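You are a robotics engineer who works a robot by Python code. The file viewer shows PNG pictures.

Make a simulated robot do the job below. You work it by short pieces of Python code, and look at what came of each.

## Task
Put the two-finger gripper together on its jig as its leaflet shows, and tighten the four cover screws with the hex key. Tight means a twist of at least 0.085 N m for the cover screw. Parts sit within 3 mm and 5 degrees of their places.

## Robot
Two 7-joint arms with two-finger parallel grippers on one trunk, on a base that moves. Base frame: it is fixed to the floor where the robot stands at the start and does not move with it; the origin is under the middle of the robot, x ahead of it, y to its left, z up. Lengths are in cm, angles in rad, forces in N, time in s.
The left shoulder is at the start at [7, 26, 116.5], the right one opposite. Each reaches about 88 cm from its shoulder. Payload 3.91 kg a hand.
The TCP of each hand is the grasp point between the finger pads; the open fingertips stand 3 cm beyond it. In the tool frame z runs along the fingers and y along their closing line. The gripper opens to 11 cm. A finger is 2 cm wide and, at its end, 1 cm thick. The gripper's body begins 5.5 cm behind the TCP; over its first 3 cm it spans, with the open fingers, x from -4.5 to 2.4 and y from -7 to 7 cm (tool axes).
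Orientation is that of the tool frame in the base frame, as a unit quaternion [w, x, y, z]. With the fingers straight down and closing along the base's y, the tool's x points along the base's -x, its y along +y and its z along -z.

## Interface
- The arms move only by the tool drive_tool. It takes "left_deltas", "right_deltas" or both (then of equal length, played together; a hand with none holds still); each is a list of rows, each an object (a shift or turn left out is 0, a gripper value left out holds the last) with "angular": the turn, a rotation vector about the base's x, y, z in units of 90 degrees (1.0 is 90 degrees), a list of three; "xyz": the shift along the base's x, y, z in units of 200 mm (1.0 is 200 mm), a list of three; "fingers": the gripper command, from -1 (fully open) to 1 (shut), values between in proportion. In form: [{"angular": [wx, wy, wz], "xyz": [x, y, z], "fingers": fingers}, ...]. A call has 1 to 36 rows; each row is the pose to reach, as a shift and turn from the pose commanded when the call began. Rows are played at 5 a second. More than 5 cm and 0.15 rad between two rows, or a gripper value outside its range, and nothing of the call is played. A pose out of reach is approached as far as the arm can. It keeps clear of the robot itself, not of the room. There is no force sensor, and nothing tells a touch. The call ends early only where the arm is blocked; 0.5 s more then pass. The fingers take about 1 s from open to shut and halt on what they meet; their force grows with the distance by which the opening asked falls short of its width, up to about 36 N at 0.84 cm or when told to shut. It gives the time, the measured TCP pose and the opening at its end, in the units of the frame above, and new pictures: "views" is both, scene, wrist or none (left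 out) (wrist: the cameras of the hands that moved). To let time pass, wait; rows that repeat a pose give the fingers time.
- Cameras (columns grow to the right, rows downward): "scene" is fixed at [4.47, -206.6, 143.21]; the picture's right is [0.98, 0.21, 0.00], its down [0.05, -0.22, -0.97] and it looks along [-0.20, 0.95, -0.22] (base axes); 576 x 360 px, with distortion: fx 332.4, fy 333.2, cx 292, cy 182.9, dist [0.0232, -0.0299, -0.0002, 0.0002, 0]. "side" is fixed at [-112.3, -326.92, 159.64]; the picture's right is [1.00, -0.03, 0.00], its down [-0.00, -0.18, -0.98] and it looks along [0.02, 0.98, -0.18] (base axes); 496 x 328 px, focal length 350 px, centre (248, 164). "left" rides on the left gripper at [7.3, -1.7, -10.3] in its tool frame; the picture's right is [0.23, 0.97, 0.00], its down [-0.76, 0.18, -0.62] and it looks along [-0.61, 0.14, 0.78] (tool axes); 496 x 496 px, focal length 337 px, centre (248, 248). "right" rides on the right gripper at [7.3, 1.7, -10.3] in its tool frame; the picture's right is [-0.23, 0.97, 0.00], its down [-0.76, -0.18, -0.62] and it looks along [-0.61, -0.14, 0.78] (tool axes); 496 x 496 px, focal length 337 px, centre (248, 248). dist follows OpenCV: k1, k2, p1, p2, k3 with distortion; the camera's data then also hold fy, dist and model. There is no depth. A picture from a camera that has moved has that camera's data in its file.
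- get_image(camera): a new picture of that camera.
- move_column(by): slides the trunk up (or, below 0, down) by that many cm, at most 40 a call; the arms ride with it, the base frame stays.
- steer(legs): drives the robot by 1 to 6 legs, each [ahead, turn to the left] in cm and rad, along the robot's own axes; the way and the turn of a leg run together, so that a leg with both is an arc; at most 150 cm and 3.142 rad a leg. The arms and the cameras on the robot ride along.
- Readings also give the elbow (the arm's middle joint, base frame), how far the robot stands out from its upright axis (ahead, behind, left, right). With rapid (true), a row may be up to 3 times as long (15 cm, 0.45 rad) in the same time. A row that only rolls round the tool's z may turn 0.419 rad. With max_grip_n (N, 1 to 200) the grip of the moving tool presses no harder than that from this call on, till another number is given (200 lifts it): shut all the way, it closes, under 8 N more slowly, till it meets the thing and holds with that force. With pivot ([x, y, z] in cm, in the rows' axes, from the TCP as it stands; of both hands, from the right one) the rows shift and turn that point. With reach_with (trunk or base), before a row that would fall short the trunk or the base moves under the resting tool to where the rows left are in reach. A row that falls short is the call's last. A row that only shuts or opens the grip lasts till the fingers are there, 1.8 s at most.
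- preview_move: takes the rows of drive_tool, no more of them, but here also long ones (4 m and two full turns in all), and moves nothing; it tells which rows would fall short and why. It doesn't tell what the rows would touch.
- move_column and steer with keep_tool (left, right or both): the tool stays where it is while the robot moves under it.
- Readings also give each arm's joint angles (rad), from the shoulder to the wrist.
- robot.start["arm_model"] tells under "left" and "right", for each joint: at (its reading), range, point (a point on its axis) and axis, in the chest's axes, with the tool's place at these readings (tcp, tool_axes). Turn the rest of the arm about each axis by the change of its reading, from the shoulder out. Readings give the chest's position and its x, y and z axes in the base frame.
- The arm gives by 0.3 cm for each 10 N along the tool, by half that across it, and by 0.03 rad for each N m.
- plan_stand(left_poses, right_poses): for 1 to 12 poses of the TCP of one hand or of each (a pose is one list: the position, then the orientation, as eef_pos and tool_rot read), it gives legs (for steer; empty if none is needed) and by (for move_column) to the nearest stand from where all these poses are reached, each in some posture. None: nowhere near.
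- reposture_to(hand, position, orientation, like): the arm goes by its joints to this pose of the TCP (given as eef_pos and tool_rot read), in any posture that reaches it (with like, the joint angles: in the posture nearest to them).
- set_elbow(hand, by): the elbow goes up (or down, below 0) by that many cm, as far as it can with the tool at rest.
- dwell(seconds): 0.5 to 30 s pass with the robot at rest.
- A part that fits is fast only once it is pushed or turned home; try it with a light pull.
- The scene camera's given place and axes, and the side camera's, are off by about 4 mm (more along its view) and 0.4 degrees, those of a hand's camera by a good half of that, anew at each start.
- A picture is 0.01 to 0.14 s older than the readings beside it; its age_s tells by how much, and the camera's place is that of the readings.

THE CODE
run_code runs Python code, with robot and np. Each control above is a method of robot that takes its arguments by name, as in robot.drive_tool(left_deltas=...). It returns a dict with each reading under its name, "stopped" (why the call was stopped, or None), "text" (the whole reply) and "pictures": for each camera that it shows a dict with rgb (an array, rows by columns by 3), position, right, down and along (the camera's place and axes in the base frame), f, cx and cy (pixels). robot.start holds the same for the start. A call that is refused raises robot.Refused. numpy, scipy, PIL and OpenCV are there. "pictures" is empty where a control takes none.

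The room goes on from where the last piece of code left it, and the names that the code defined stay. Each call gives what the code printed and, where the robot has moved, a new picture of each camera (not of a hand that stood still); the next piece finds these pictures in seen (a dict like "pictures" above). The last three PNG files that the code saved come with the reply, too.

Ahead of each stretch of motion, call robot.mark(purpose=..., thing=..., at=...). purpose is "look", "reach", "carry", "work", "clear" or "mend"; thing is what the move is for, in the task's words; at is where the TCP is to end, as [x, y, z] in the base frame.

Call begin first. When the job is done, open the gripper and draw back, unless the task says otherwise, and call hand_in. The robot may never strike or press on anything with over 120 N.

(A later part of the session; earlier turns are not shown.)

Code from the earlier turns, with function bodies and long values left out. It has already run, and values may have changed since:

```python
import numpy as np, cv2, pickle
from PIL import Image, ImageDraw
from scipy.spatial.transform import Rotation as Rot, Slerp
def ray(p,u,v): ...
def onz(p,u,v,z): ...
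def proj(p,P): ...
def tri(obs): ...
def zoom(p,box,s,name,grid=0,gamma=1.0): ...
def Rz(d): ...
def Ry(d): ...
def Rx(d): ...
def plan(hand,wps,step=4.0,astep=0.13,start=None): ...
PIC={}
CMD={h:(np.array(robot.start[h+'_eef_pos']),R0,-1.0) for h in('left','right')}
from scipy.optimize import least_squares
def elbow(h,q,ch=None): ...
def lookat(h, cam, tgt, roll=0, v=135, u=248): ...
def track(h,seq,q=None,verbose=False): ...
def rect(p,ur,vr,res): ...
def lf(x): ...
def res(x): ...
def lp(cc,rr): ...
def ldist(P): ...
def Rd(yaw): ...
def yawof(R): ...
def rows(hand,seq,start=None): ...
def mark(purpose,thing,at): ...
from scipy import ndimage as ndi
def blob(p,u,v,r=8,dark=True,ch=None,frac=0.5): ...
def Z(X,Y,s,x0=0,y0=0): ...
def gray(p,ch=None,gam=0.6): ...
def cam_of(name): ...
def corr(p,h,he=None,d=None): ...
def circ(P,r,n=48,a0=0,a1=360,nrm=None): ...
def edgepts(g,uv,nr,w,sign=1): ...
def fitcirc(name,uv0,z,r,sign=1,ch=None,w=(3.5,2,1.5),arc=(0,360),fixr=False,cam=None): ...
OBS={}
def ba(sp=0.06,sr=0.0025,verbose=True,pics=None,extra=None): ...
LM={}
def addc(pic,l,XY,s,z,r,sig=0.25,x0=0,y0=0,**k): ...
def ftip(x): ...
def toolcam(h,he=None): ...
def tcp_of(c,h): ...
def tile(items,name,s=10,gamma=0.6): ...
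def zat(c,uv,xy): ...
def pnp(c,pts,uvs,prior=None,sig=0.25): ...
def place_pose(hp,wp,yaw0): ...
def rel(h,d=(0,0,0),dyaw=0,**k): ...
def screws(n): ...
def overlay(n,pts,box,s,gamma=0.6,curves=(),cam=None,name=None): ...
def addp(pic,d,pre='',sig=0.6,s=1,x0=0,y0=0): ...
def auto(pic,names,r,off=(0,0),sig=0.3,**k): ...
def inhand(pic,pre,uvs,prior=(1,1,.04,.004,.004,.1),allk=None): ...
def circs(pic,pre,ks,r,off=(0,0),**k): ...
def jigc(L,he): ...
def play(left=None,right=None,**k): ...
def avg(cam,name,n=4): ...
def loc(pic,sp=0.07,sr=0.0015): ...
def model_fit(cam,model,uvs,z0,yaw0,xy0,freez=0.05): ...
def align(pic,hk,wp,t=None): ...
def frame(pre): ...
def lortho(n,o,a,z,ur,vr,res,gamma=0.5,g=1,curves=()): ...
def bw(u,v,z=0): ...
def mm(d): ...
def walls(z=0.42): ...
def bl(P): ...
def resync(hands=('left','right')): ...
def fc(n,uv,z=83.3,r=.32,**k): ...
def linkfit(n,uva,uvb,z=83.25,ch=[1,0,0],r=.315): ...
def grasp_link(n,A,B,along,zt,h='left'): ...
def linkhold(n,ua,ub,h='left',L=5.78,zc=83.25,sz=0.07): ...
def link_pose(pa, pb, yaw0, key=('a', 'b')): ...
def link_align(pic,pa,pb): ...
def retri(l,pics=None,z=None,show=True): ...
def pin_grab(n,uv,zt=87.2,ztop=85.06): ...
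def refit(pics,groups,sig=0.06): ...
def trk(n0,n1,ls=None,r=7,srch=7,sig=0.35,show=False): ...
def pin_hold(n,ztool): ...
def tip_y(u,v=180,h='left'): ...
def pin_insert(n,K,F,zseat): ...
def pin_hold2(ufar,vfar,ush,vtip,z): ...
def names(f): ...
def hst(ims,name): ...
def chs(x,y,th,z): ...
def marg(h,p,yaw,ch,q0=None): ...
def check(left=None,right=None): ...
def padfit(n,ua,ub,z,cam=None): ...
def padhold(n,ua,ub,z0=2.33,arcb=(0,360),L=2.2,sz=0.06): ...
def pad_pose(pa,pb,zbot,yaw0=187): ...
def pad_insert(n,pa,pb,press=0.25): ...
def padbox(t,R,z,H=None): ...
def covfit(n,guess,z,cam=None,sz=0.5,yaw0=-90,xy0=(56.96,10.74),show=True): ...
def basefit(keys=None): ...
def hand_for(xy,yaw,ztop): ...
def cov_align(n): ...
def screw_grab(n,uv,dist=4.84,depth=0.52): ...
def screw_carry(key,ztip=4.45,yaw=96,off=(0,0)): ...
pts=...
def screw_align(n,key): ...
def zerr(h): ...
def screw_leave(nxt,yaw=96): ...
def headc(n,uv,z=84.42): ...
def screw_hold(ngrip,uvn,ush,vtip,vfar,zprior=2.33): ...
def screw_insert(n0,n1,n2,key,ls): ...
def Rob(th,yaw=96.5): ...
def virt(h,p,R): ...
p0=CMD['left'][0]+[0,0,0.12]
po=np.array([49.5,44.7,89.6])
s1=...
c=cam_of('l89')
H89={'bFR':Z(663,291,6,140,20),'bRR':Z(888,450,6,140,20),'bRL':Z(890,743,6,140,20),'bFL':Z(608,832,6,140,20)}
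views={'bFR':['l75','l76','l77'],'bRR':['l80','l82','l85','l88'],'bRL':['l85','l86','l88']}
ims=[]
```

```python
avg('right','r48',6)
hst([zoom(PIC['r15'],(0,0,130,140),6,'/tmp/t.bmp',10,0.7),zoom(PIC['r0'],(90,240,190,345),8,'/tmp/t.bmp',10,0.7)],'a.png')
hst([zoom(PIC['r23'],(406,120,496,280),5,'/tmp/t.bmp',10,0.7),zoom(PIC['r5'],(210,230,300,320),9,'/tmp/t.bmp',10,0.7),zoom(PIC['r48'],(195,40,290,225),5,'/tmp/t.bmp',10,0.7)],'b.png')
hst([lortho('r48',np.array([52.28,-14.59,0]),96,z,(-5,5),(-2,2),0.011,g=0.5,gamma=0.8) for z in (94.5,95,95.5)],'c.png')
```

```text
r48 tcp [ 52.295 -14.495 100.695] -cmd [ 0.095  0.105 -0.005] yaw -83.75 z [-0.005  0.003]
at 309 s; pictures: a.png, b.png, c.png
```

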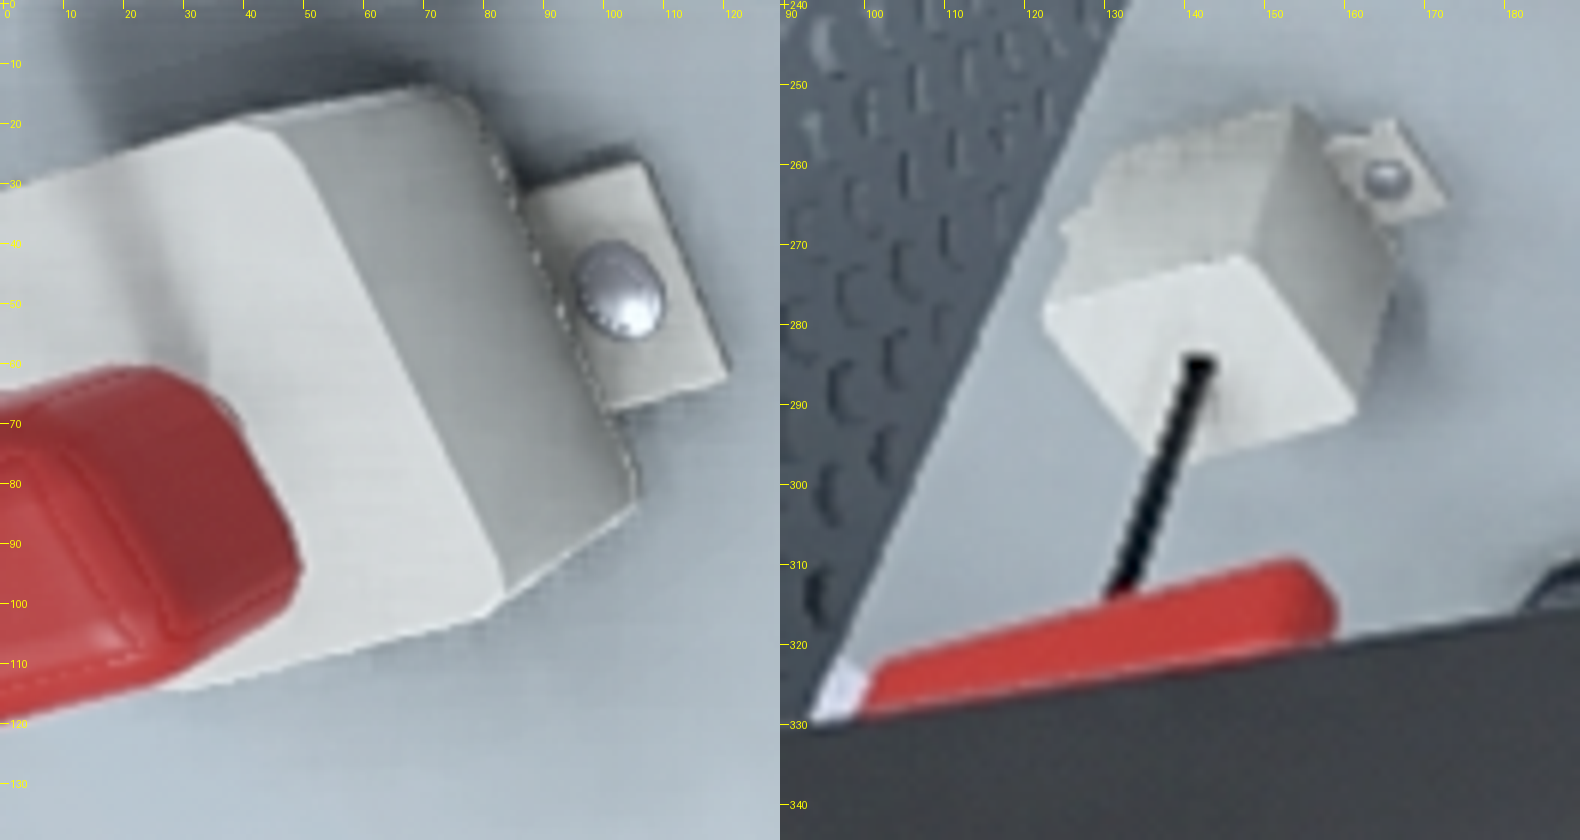

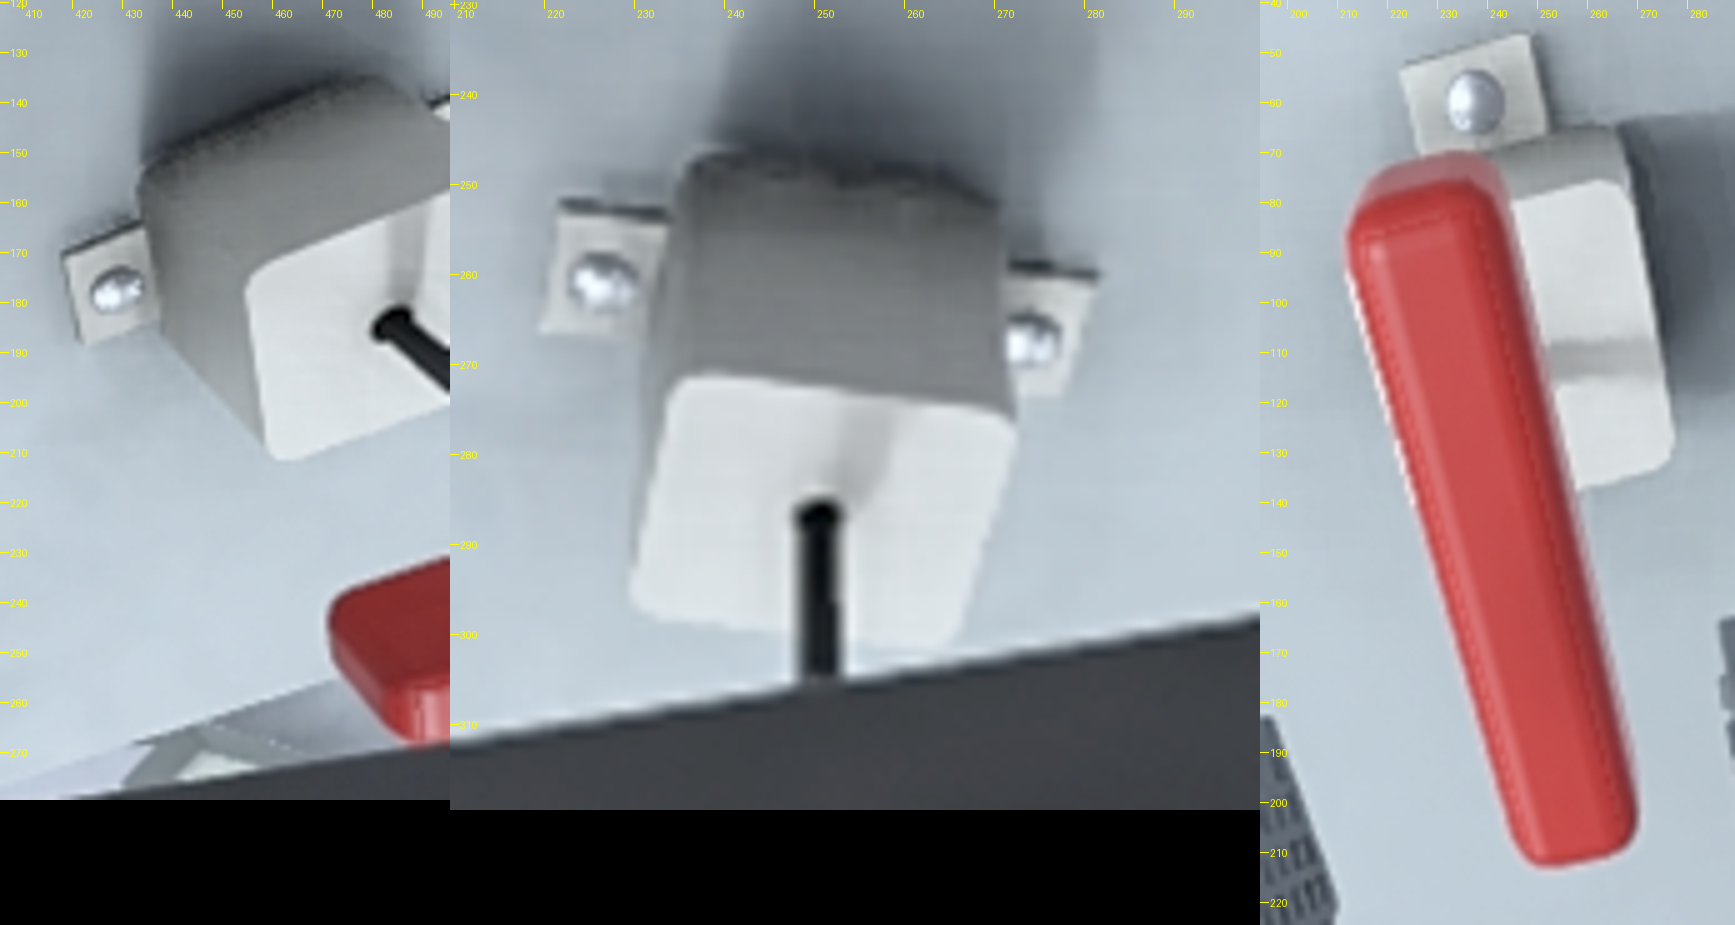

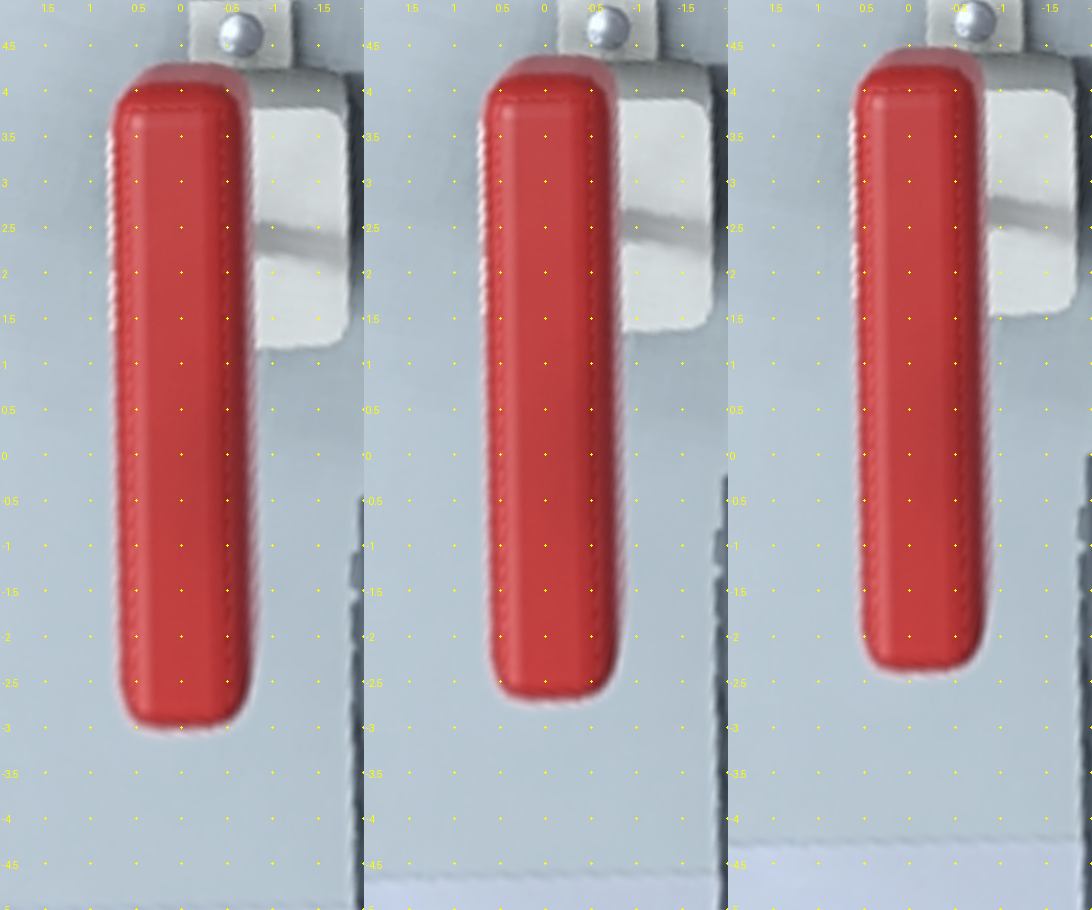

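```python
from scipy.spatial import ConvexHull
def redpts(n,box,excl=None):
    a=PIC[n]['rgb'].astype(float); x0,y0,x1,y1=box; S=4
    a=cv2.resize(a[y0:y1,x0:x1],None,fx=S,fy=S,interpolation=cv2.INTER_CUBIC)
    s=(a[...,0]-a[...,1])/(a[...,0]+a[...,1]+20); m=(s>0.13).astype(np.uint8)
    cs,_=cv2.findContours(m,cv2.RETR_EXTERNAL,cv2.CHAIN_APPROX_NONE); c=max(cs,key=len)[:,0,:].astype(float)
    uv=np.c_[x0+(c[:,0]+.5)/S-.5,y0+(c[:,1]+.5)/S-.5][::4]
    ok=(uv.min(1)>2)&(uv.max(1)<493)&(uv[:,1]<343-uv[:,0]*0.150-3)
    return uv[ok]
sph=np.array([[np.cos(a)*np.cos(b),np.sin(a)*np.cos(b),np.sin(b)] for a in np.radians(np.arange(0,360,15)) for b in np.radians(np.arange(-90,91,15))])
def rbox(L,W,H,r): return sph*r+np.sign(sph.round(6))*[L/2-r,W/2-r,H/2-r]
def hulld(P2,uv):
    h=ConvexHull(P2); return (uv@h.equations[:,:2].T+h.equations[:,2]).max(1)
RP={'r48':redpts('r48',(195,55,290,225)),'r15':redpts('r15',(0,45,70,140)),'r0':redpts('r0',(90,295,175,340)),'r23':redpts('r23',(455,215,496,280))}
print({k:len(v) for k,v in RP.items()})
def fk_(v):
    P=(Rz(v[3])*Rx(v[8])*Ry(v[9])).apply(rbox(*v[4:8]))+v[:3]; r=[]
    for i,(n,uv) in enumerate(RP.items()):
        c=dict(cam_of(n)); c['position']=c['position']+v[10+3*i:13+3*i]; r.append(hulld(proj(c,P),uv)/0.5/np.sqrt(len(uv)/30))
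    return np.concatenate(r+[v[10:]/0.08,v[8:10]/1.5])
s=least_squares(fk_,np.r_[52.3,-14.6,93.3,96.5,7.5,1.6,1.6,0.3,0,0,np.zeros(12)],loss='soft_l1'); v=s.x; print(v[:10].round(3),v[10:].round(2),s.cost)
KEY0=v[:10].copy()
hole=tri([(cam_of('r5'),*Z(819-450,513,9,210,230)),(cam_of('r23'),*Z(392,323,5,406,120)),(cam_of('r0'),*Z(1199-780,364,8,90,240))]); print(hole)
```

```text
{'r48': 317, 'r15': 115, 'r0': 63, 'r23': 48}
[ 52.177 -14.643  92.725  96.681   7.574   1.558   2.241   0.498  -0.266   0.235] [ 0.07 -0.11  0.12  0.03  0.04 -0.1  -0.04  0.01 -0.04 -0.05  0.02  0.04] 16.91236499425877
(array([ 52.269, -14.599,  86.048]), [0.07171977017741979, 0.024108137523106053, 0.06512138083492323])
at 309 s; pictures: none, as the robot has not moved
```

```python
t,R=tcp_of(cam_of('r48'),'right'); t=t+v[10:13]
Pk=R.inv().apply(KEY0[:3]-t); print('handle in tool',Pk)
d=R.apply(Pk-[0,0,0.2]); dy=KEY0[3]+180-yawof(R)%360; print(d,dy)
mark('reach','hex key',CMD['right'][0]+d)
play(right=plan('right',[rel('right',d*[1,1,0.5],dy,step=2.0,w=2.6),rel('right',d,dy,step=1.4)]))
avg('right','r49')
zoom(PIC['r49'],(170,70,330,330),4,'a.png',10,0.7)
```

```text
handle in tool [-0.046 -0.151  8.088]
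[-0.183 -0.041 -7.887] 0.431915395559372
right t 310.8 err [ 0.22 -0.03  0.04] w 2.63 q [1.43, 1.26, -2.2, 2.0, -0.86, -0.34, -2.53] 
r49 tcp [ 52.118 -14.705  92.775] -cmd [ 0.101 -0.063 -0.037] yaw -83.31 z [0.001 0.003]
at 311 s; pictures: scene, right, side, a.png
```

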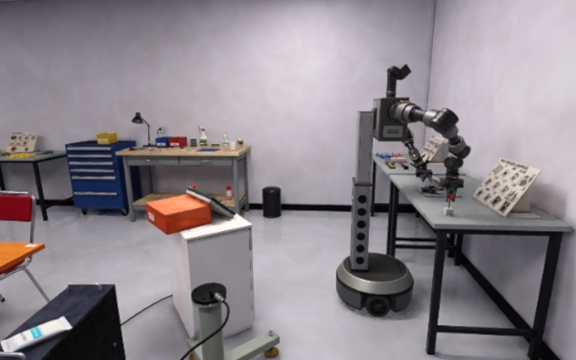

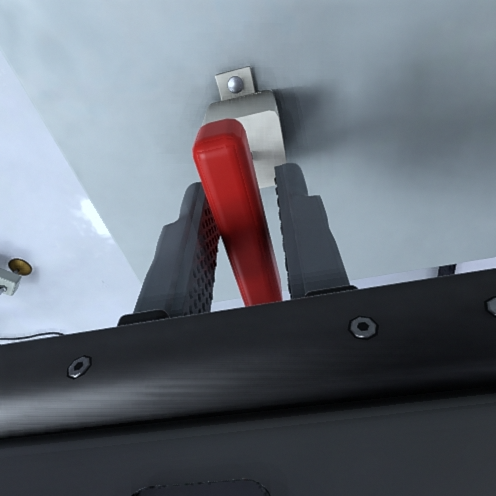

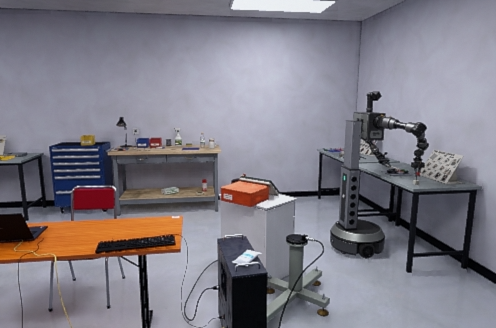

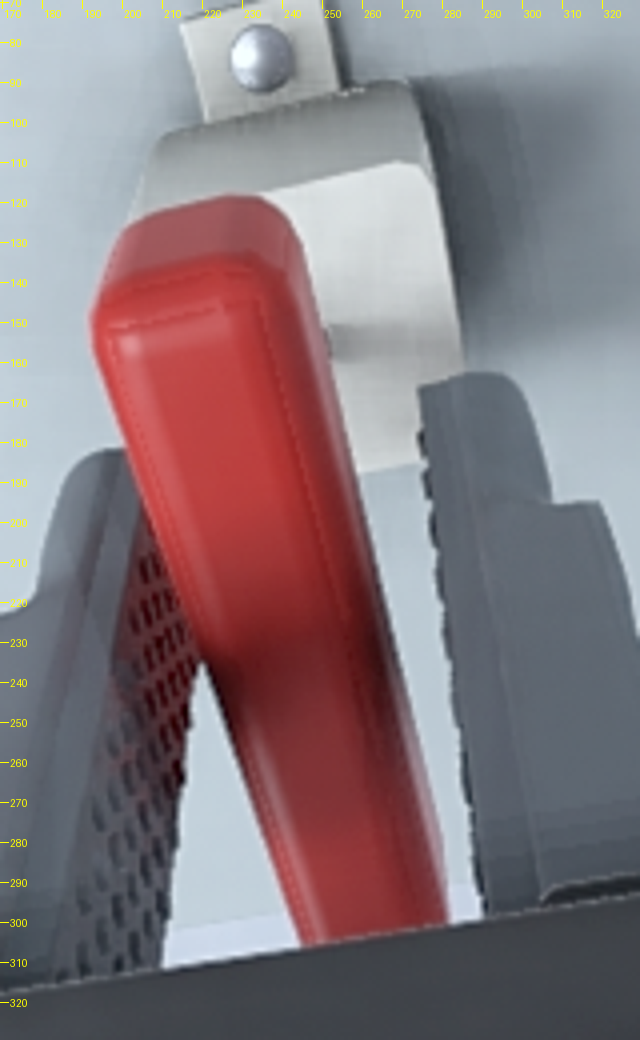

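```python
u49=redpts('r49',(185,110,295,312)); u49=u49[~((u49[:,0]<226)&(u49[:,1]>178)&(u49[:,1]<240))]
RP['r49']=u49
scr={'r48':Z(1476-1260,102,5,195,40),'r49':Z(262,58,4,170,70),'r0':Z(1388-780,180,8,90,240),'r23':Z(118,290,5,406,120)}
def fk2(v):
    P=(Rz(v[3])*Rx(v[8])*Ry(v[9])).apply(rbox(*v[4:8]))+v[:3]; r=[]
    for i,(n,uv) in enumerate(RP.items()):
        c=dict(cam_of(n)); c['position']=c['position']+v[13+3*i:16+3*i]; r.append(hulld(proj(c,P),uv)/0.5/np.sqrt(len(uv)/30))
        if n in scr: r.append((proj(c,v[10:13])-scr[n])/0.6)
    return np.concatenate(r+[v[13:]/0.08,v[8:10]/1.5])
s=least_squares(fk2,np.r_[KEY0,51.95,-11.8,82.3,np.zeros(15)],loss='soft_l1'); v=s.x; print(v[:13].round(3),v[13:].round(2),s.cost)
KEY0=v[:10].copy(); LM['Hscr']=v[10:13]
t,R=tcp_of(cam_of('r49'),'right'); t=t+v[25:28]; print('tcp',t)
Rk=Rz(v[3])*Rx(v[8])*Ry(v[9])
print('handle in tool',R.inv().apply(v[:3]-t),'axis',R.inv().apply(Rk.apply([0,0,-1])),'hole in tool',R.inv().apply(hole[0]-t))
c=dict(cam_of('r49')); c['position']=c['position']+v[25:28]
P=Rk.apply(rbox(*v[4:8]))+v[:3]; h=ConvexHull(proj(c,P))
overlay('r49',[hole[0]],(170,70,330,330),4,cam=c,curves=[P[np.r_[h.vertices,h.vertices[0]]],circ(hole[0],0.35)],name='a.png')
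```

```text
[ 52.155 -14.62   92.769  96.382   7.569   1.576   2.307   0.517   0.344   0.34   51.859 -11.95   82.435] [ 0.05 -0.08  0.18 -0.    0.05 -0.04 -0.05  0.01 -0.05 -0.07  0.03  0.04  0.08 -0.02 -0.04] 539.7886798269652
tcp [ 52.197 -14.725  92.738]
handle in tool [ 0.109 -0.03  -0.03 ] axis [-0.009 -0.007  1.   ] hole in tool [0.095 0.08  6.691]
at 311 s; pictures: a.png
```

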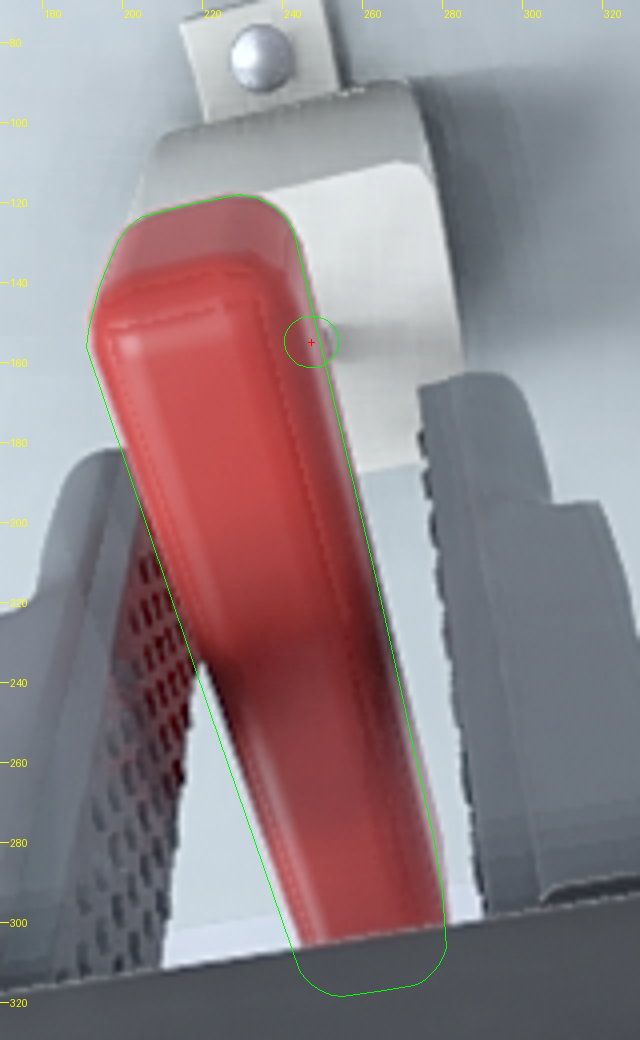

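```python
u49=redpts('r49',(185,110,295,312)); u49=u49[~((u49[:,0]<235)&(u49[:,1]>175)&(u49[:,1]<262))]; u49=u49[u49[:,1]<296]
RP['r49']=u49
s=least_squares(fk2,v,loss='cauchy'); v=s.x; print(v[:13].round(3),v[13:].round(2),s.cost)
KEY0=v[:10].copy(); LM['Hscr']=v[10:13]
t,R=tcp_of(cam_of('r49'),'right'); t=t+v[25:28]; print('tcp',t)
Rk=Rz(v[3])*Rx(v[8])*Ry(v[9]); hk=R.inv().apply(v[:3]-t); hh=R.inv().apply(hole[0]-t)
print('handle in tool',hk,'axis',R.inv().apply(Rk.apply([0,0,-1])),'hole in tool',hh,'yaw',v[3]+180-yawof(R)%360)
dx=(hk[0]+hh[0])/2; d=R.apply([dx,0,0]) if abs(dx)>0.05 else np.zeros(3); print(d)
assert abs(dx)<0.25
play(right=plan('right',[rel('right',d,w=0)]))
KEYHOME=(CMD['right'][0].copy(),CMD['right'][1])
avg('right','r50')
zoom(PIC['r50'],(170,70,330,330),4,'a.png',10,0.7)
```

```text
[ 52.151 -14.684  92.615  96.526   7.617   1.553   2.144   0.49   -0.632  -0.078  51.851 -11.983  82.352] [ 0.04 -0.13  0.02 -0.01  0.03 -0.27 -0.13  0.01 -0.05 -0.04  0.02  0.02  0.08 -0.02  0.02] 73.8735040600458
tcp [ 52.197 -14.725  92.794]
handle in tool [ 0.046 -0.041  0.179] axis [-0.002  0.01   1.   ] hole in tool [0.095 0.08  6.747] yaw -0.16727633617119864
[-0.008  0.07   0.   ]
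right t 311.6 err [ 0.21 -0.09  0.01] w 1.55 q [1.43, 1.26, -2.2, 2.0, -0.86, -0.34, -2.53] 
r50 tcp [ 52.1   -14.706  92.736] -cmd [ 0.092 -0.134 -0.077] yaw -83.31 z [0.001 0.003]
at 312 s; pictures: scene, right, side, a.png
```

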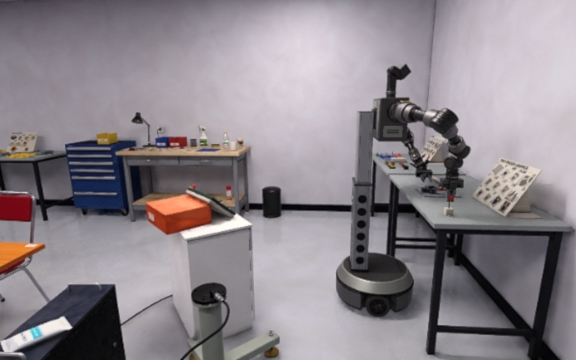

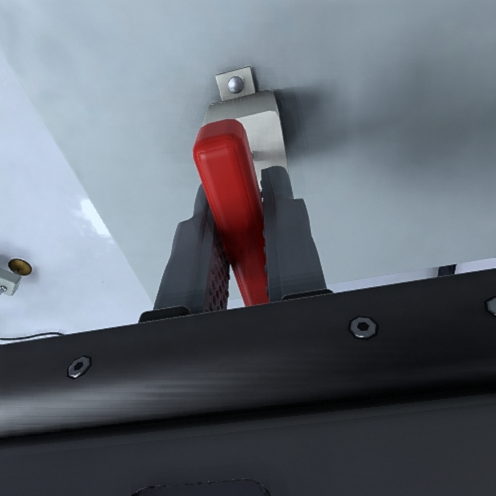

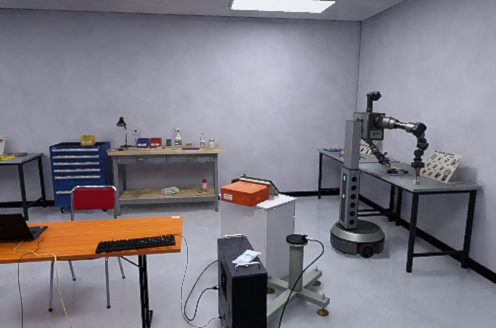

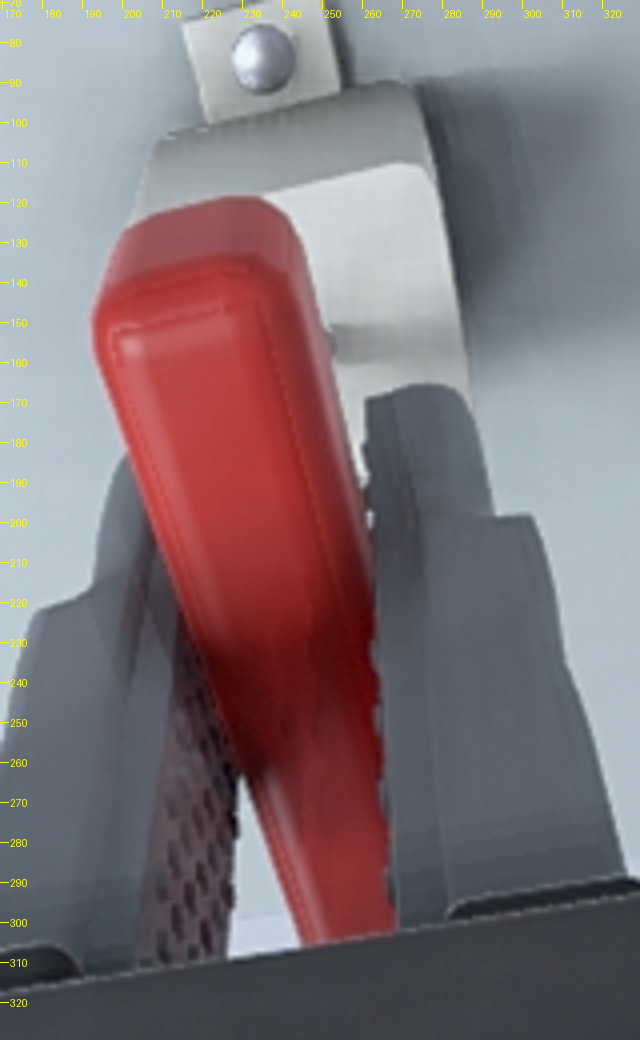

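```python
p0=CMD['right'][0]; S=LM['CbFL']
ph=np.array([S[0]-0.15,S[1],98.3])
seq=plan('right',[rel('right',(0,0,1.0),step=1.0),rel('right',(0,0,4.6),step=1.3),dict(p=[54.0,-10,99.5],R=Rd(283),step=3.0),dict(p=[56.0,2,99.8],R=Rd(303),step=4.0),dict(p=[55.5,16,99.8],R=Rd(329),step=4.0),dict(p=[51.0,36.0,99.4],R=Rd(364),step=4.0),dict(p=ph,R=Rd(366.5),step=1.0)])
qs=[];q=None
print(len(seq),track('right',seq))
if check(right=seq):
    mark('carry','hex key',ph)
    play(right=seq)
    avg('right','r51'); avg('left','l90')
    zoom(PIC['r51'],(140,40,380,280),5,'a.png',10,0.55)
    zoom(PIC['l90'],(170,0,330,190),6,'b.png',10,0.5)
```

```text
23 (array([ 1.542, -0.237, -2.053,  1.764, -1.108, -0.115, -2.743]), np.float64(0.16451885576536251), np.float64(0.0023389306038036576))
every row is in reach
right t 316.7 err [ 0.19  0.03 -0.05] w 1.55 q [1.47, -0.21, -1.98, 1.74, -1.2, -0.16, -2.78] 
r51 tcp [50.708 37.641 98.214] -cmd [ 0.212  0.025 -0.086] yaw 6.52 z [-0.004 -0.002]
l90 tcp [49.635 44.635 89.552] -cmd [ 0.135 -0.065 -0.048] yaw 96.53 z [ 0.104 -0.935]
at 317 s; pictures: scene, right, side, a.png, b.png
```

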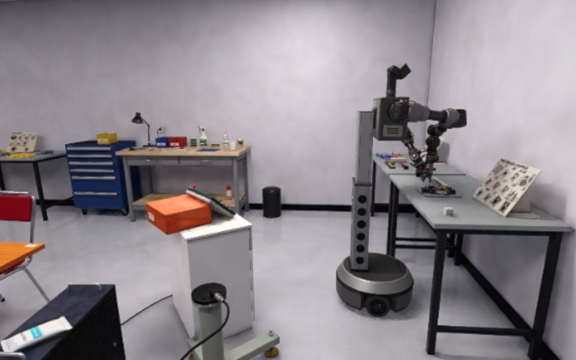

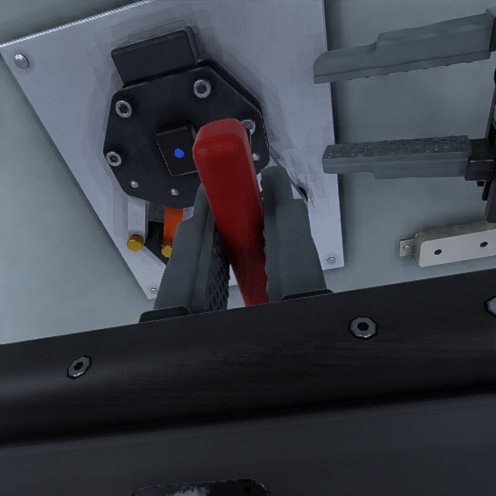

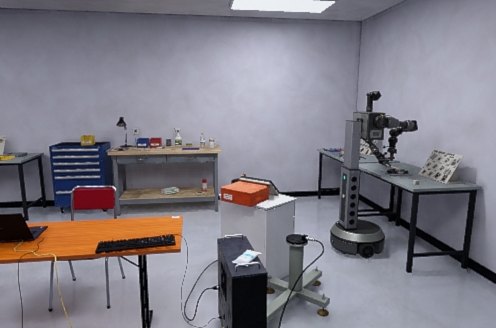

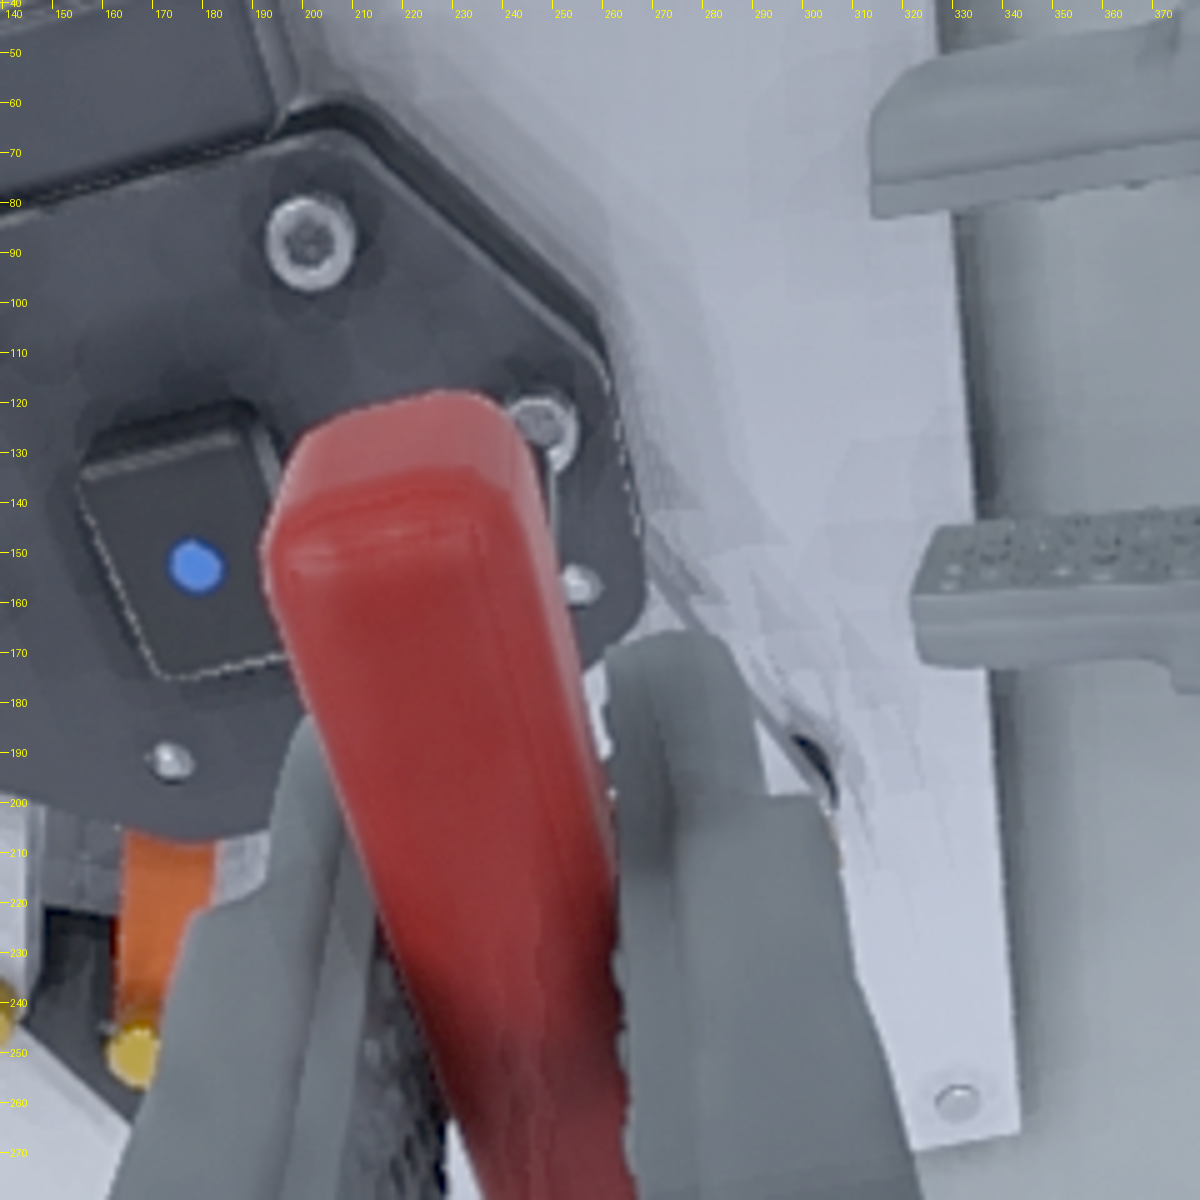

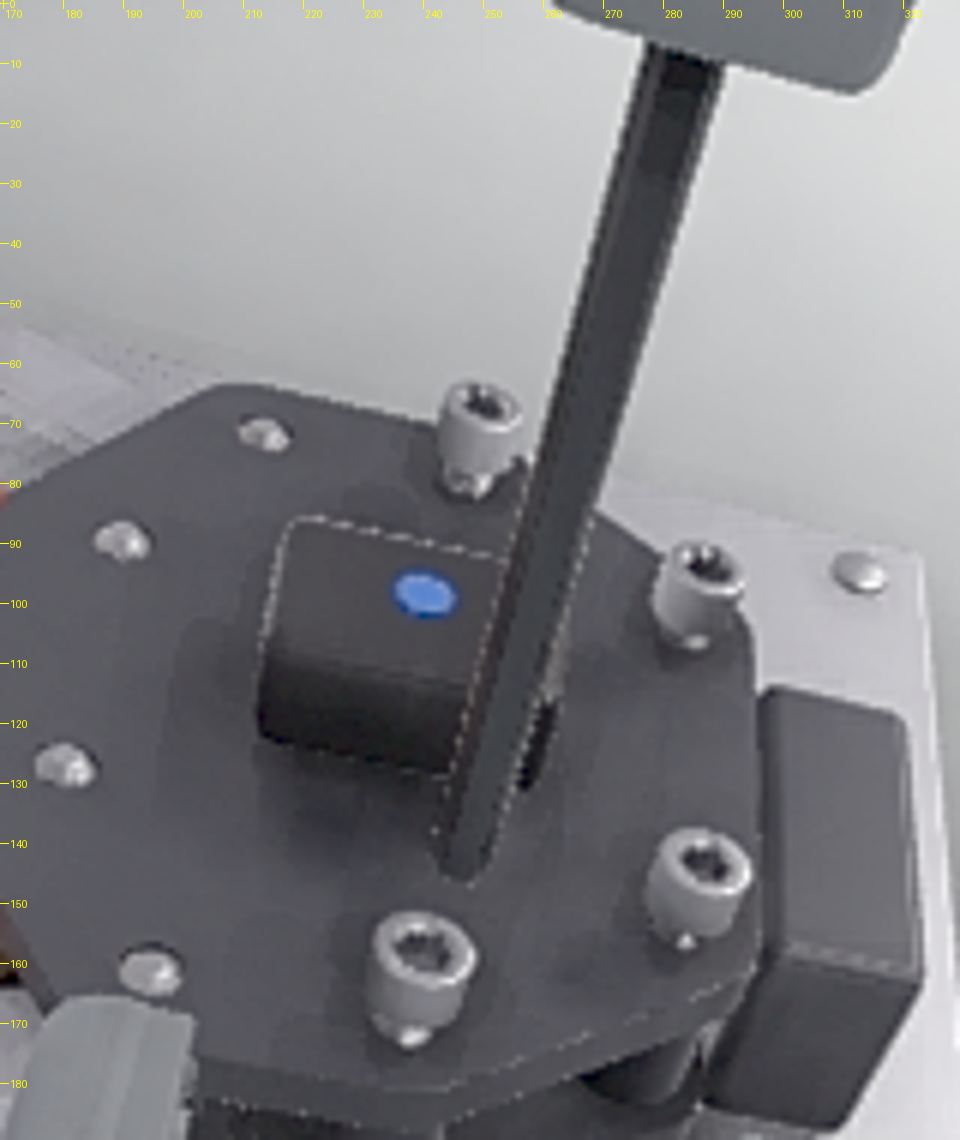

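```python
def ringc(n,P0,r=0.375,show=False):
    """centre pixel of a screw head's bright top ring near world point P0 (matched by a ring template on a level patch)"""
    c=cam_of(n); g=gray(PIC[n]); res=0.01; a=np.arange(-0.85,0.8501,res); X,Y=np.meshgrid(a,a)
    uv=proj(c,np.stack([P0[0]+X,P0[1]+Y,P0[2]+0*X],-1).reshape(-1,3)).reshape(len(a),len(a),2)
    I=ndi.map_coordinates(g,[uv[...,1],uv[...,0]],order=3,mode='nearest').astype(np.float32)
    b=np.arange(-0.55,0.5501,res); rr=np.hypot(*np.meshgrid(b,b)); T=ndi.gaussian_filter(((rr>0.29)&(rr<0.46)).astype(float),3).astype(np.float32)
    m=cv2.matchTemplate(I,T,cv2.TM_CCOEFF_NORMED); j,i=np.unravel_index(m.argmax(),m.shape)
    P=np.array([P0[0]+a[i]+0.55,P0[1]+a[j]+0.55,P0[2]]); return proj(c,P),float(m.max())
LM.update({'H'+k:LM['C'+k]*[1,1,0]+[0,0,86.86] for k in('bFL','bFR','bRL','bRR')})
for k,ns in views.items():
    for n in ns:
        uv,sc_=ringc(n,LM['H'+k]); OBS[(n,'H'+k)]=(*uv,0.4)
for k,uv in H89.items(): OBS[('l89','H'+k)]=(*uv,0.3)
c=cam_of('r51')
addp('r51',{'Cled':(196,566),'CpIR':(172,762),'CpOL':(580,584)},'',0.3,5,140,40); addp('r51',{'JsFL':(957,1101)},'',0.6,5,140,40)
uv,_=blob(PIC['r51'],134.3,184,5,dark=False); print(uv); OBS[('r51','CpOR')]=(*uv,0.5)
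OBS[('r51','JsNR')]=(21.5,60.5,0.8)
loc('r51')
for k in('bFR','bRR','bRL'):
    uv,sc_=ringc('r51',LM['H'+k]); OBS[('r51','H'+k)]=(*uv,0.3); print(k,uv,sc_)
OBS[('r51','HbFL')]=(*Z(541,433,5,140,40),0.4)
for k in('bFL','bFR','bRL','bRR'):
    retri('H'+k); print(k,LM['H'+k],LM['H'+k]-LM['C'+k])
loc('r51'); trk('l89','l90',r=5,srch=4); loc('l90',sp=0.12,sr=0.0015)
overlay('r51',{k:v for k,v in LM.items() if k[0] in 'CH' or k[:2]=='Js'},(0,40,280,220),6,gamma=0.55,name='a.png')
```

```text
[133.873 183.959]
loc r51 [-0.052 -0.03   0.021] [ 0.    0.   -0.02] res {'Cled': 0.61, 'CpIR': 0.48, 'CpOL': 0.75, 'JsFL': 0.53, 'CpOR': 0.61, 'JsNR': 0.51} tcp [50.656 37.612 98.235] -cmd [ 0.16  -0.004 -0.065]
bFR [113.407 158.446] 0.8006108999252319
bRR [123.011 108.341] 0.8722032904624939
bRL [201.239  88.266] 0.8464887142181396
HbFL 2 [50.625 37.646 86.878] moved [-0.022  0.031  0.018]
bFL [50.625 37.646 86.878] [-0.022  0.031  1.028]
HbFR 5 [51.706 28.515 86.853] moved [ 0.     0.005 -0.007]
bFR [51.706 28.515 86.853] [0.    0.005 1.003]
HbRL 5 [48.12  35.236 86.898] moved [-0.014  0.053  0.038]
bRL [48.12  35.236 86.898] [-0.014  0.053  1.048]
HbRR 6 [48.705 30.278 86.866] moved [0.032 0.015 0.006]
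bRR [48.705 30.278 86.866] [0.032 0.015 1.016]
loc r51 [-0.037 -0.019 -0.012] [ 0.   -0.   -0.06] res {'Cled': 0.33, 'CpIR': 0.64, 'CpOL': 0.79, 'JsFL': 0.61, 'CpOR': 0.77, 'JsNR': 0.82, 'HbFR': 0.57, 'HbRR': 0.44, 'HbRL': 0.52, 'HbFL': 0.42} tcp [50.67  37.622 98.202] -cmd [ 0.174  0.006 -0.098]
loc l90 [ 0.031 -0.     0.075] [ 0.03 -0.07 -0.1 ] res {'CpOR': 0.24, 'CpIR': 0.35, 'CpIL': 0.67, 'CpOL': 0.14, 'Cled': 0.01, 'JsNR': 0.45, 'HbFR': 0.7, 'HbRR': 0.06, 'HbRL': 0.21, 'HbFL': 0.06} tcp [49.666 44.635 89.627] -cmd [ 0.166 -0.065  0.027]
at 317 s; pictures: a.png
```

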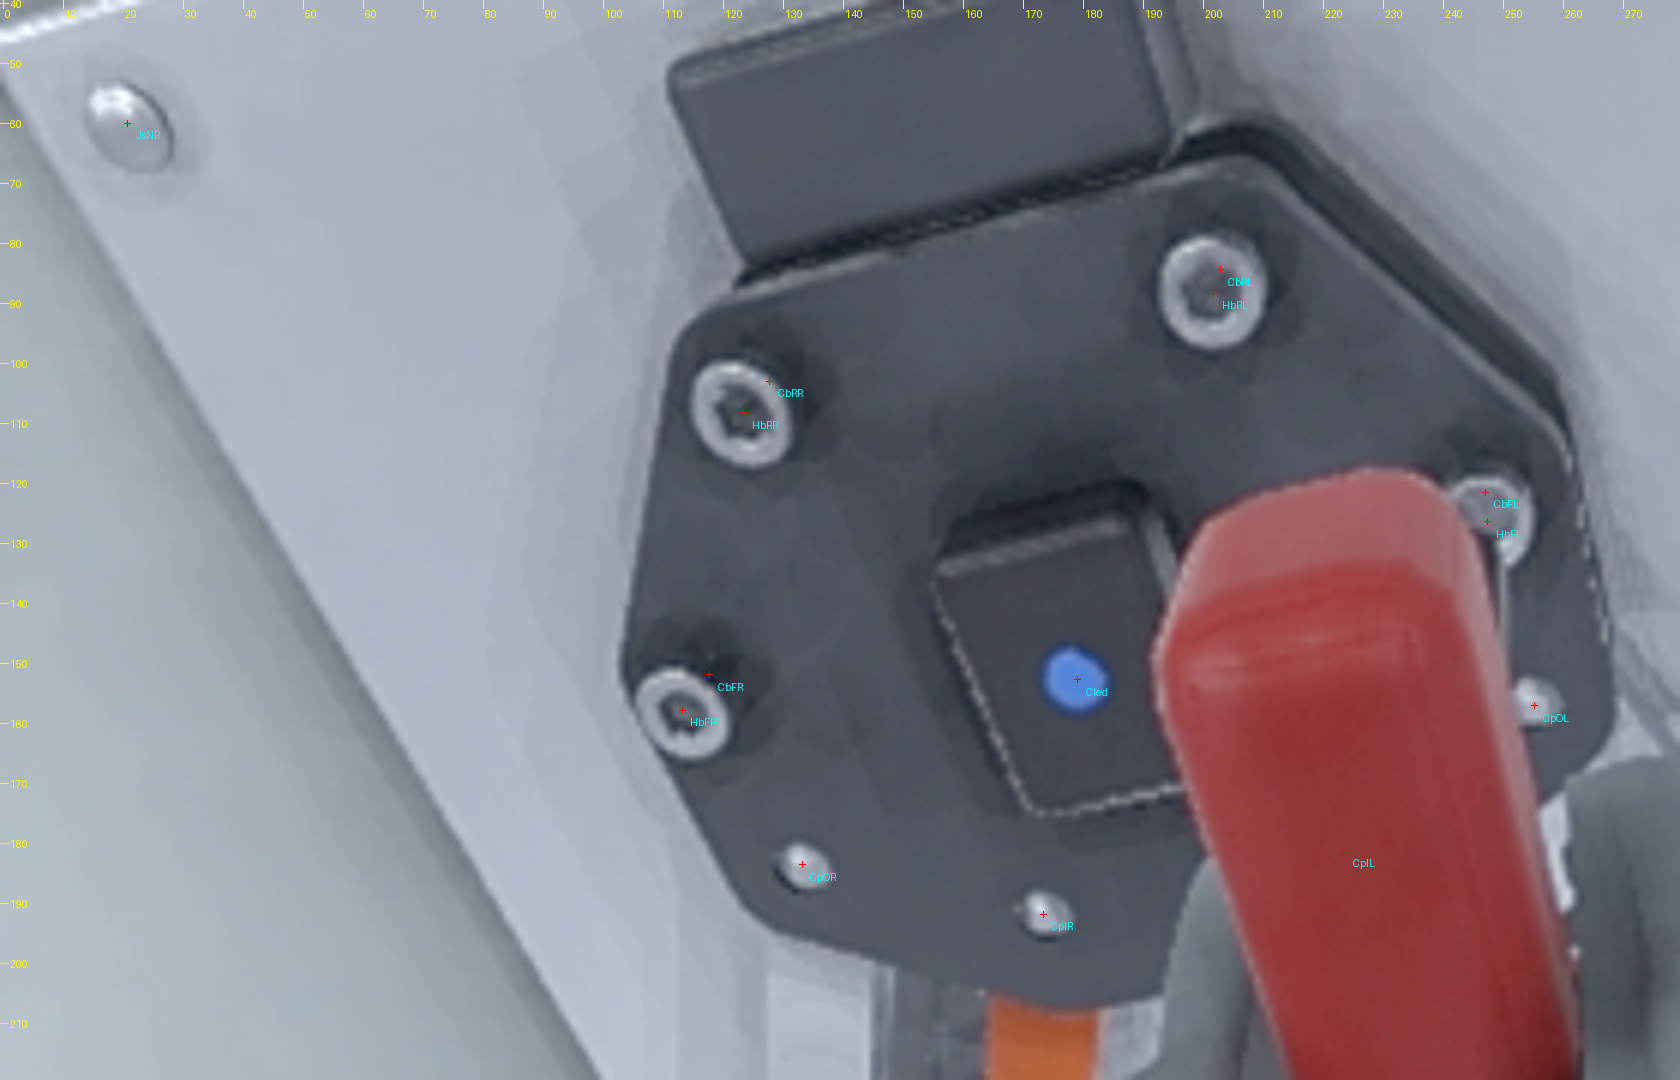

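```python
def shaft_edges(n,P0,P1,hw=0.29,ts=np.linspace(0,1,40),w=2.5,minst=6):
    """edges of the dark shaft near the line P0-P1 in left picture n; returns the mid points and widths"""
    c=cam_of(n); g=gray(PIC[n]); P=P0+np.outer(ts,P1-P0); uv=proj(c,P); tg=proj(c,P1)-proj(c,P0); tg/=np.linalg.norm(tg); nr=np.array([-tg[1],tg[0]])
    px=hw*c['f']/((P-c['position'])@c['along'])
    e1,s1=edgepts(g,uv+nr*px[:,None],np.tile(nr,(len(uv),1)),w,1); e2,s2=edgepts(g,uv-nr*px[:,None],np.tile(-nr,(len(uv),1)),w,1)
    ok=(s1>minst)&(s2>minst); return ((e1+e2)/2)[ok],(np.linalg.norm(e1-e2,axis=1)/px*hw)[ok],P[ok]
t,R=tcp_of(cam_of('r51'),'right'); cl=cam_of('l90')
mid,wd,P=shaft_edges('l90',t+R.apply([0,0,3.2]),t+R.apply([0,0,9.5]),w=4)
def on_plane(c,uv,p0,nrm):
    o,d=ray(c,*uv); return o+d*((p0-o)@nrm)/(d@nrm)
Q=np.array([R.inv().apply(on_plane(cl,m,t,R.apply([0,1,0]))-t) for m in mid]); print(np.c_[Q,wd].round(3))
dif=np.abs(gray(PIC['l90'])-gray(PIC['l89']))
a=zoom(PIC['l90'],(225,120,265,175),16,'/tmp/t.bmp',10,0.4)
b=Image.fromarray(np.clip(dif[120:175,225:265]*12,0,255).astype(np.uint8)).resize((640,880),Image.BICUBIC).convert('RGB')
c_=zoom(PIC['r51'],(230,110,265,165),16,'/tmp/t.bmp',10,0.5)
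hst([a,b,c_],'a.png')
```

```text
[[ 0.127 -0.     3.521  0.561]
 [ 0.13   0.     3.683  0.557]
 [ 0.131 -0.     3.844  0.557]
 [ 0.131 -0.     4.006  0.545]
 [ 0.13  -0.     4.168  0.541]
 [ 0.127  0.     4.33   0.548]
 [ 0.129 -0.     4.491  0.556]
 [ 0.122  0.     4.653  0.539]
 [ 0.125  0.     4.815  0.543]
 [ 0.124  0.     4.977  0.547]
 [ 0.125 -0.     5.138  0.547]
 [ 0.127  0.     5.3    0.546]
 [ 0.126  0.     5.462  0.542]
 [ 0.123  0.     5.624  0.541]
 [ 0.122  0.     5.785  0.537]
 [ 0.118  0.     5.947  0.528]
 [ 0.122 -0.     6.109  0.531]
 [ 0.116 -0.     6.271  0.527]
 [ 0.04  -0.     6.431  0.688]
 [-0.02  -0.     6.592  0.793]
 [-0.053  0.     6.753  0.804]
 [ 0.109 -0.     6.917  0.483]
 [ 0.107 -0.     7.079  0.478]
 [ 0.111 -0.     7.241  0.481]
 [ 0.109 -0.     7.403  0.485]
 [ 0.117 -0.     7.564  0.518]
 [ 0.125 -0.     7.726  0.503]
 [ 0.117 -0.     7.888  0.493]
 [ 0.115  0.     8.05   0.497]
 [ 0.104 -0.     8.211  0.511]
 [ 0.102 -0.     8.373  0.456]
 [ 0.105 -0.     8.534  0.45 ]
 [ 0.101  0.     8.696  0.479]
 [ 0.103  0.     9.02   0.447]
 [ 0.088 -0.     9.181  0.445]
 [ 0.086  0.     9.342  0.512]
 [ 0.105 -0.     9.505  0.454]]
at 317 s; pictures: a.png
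```

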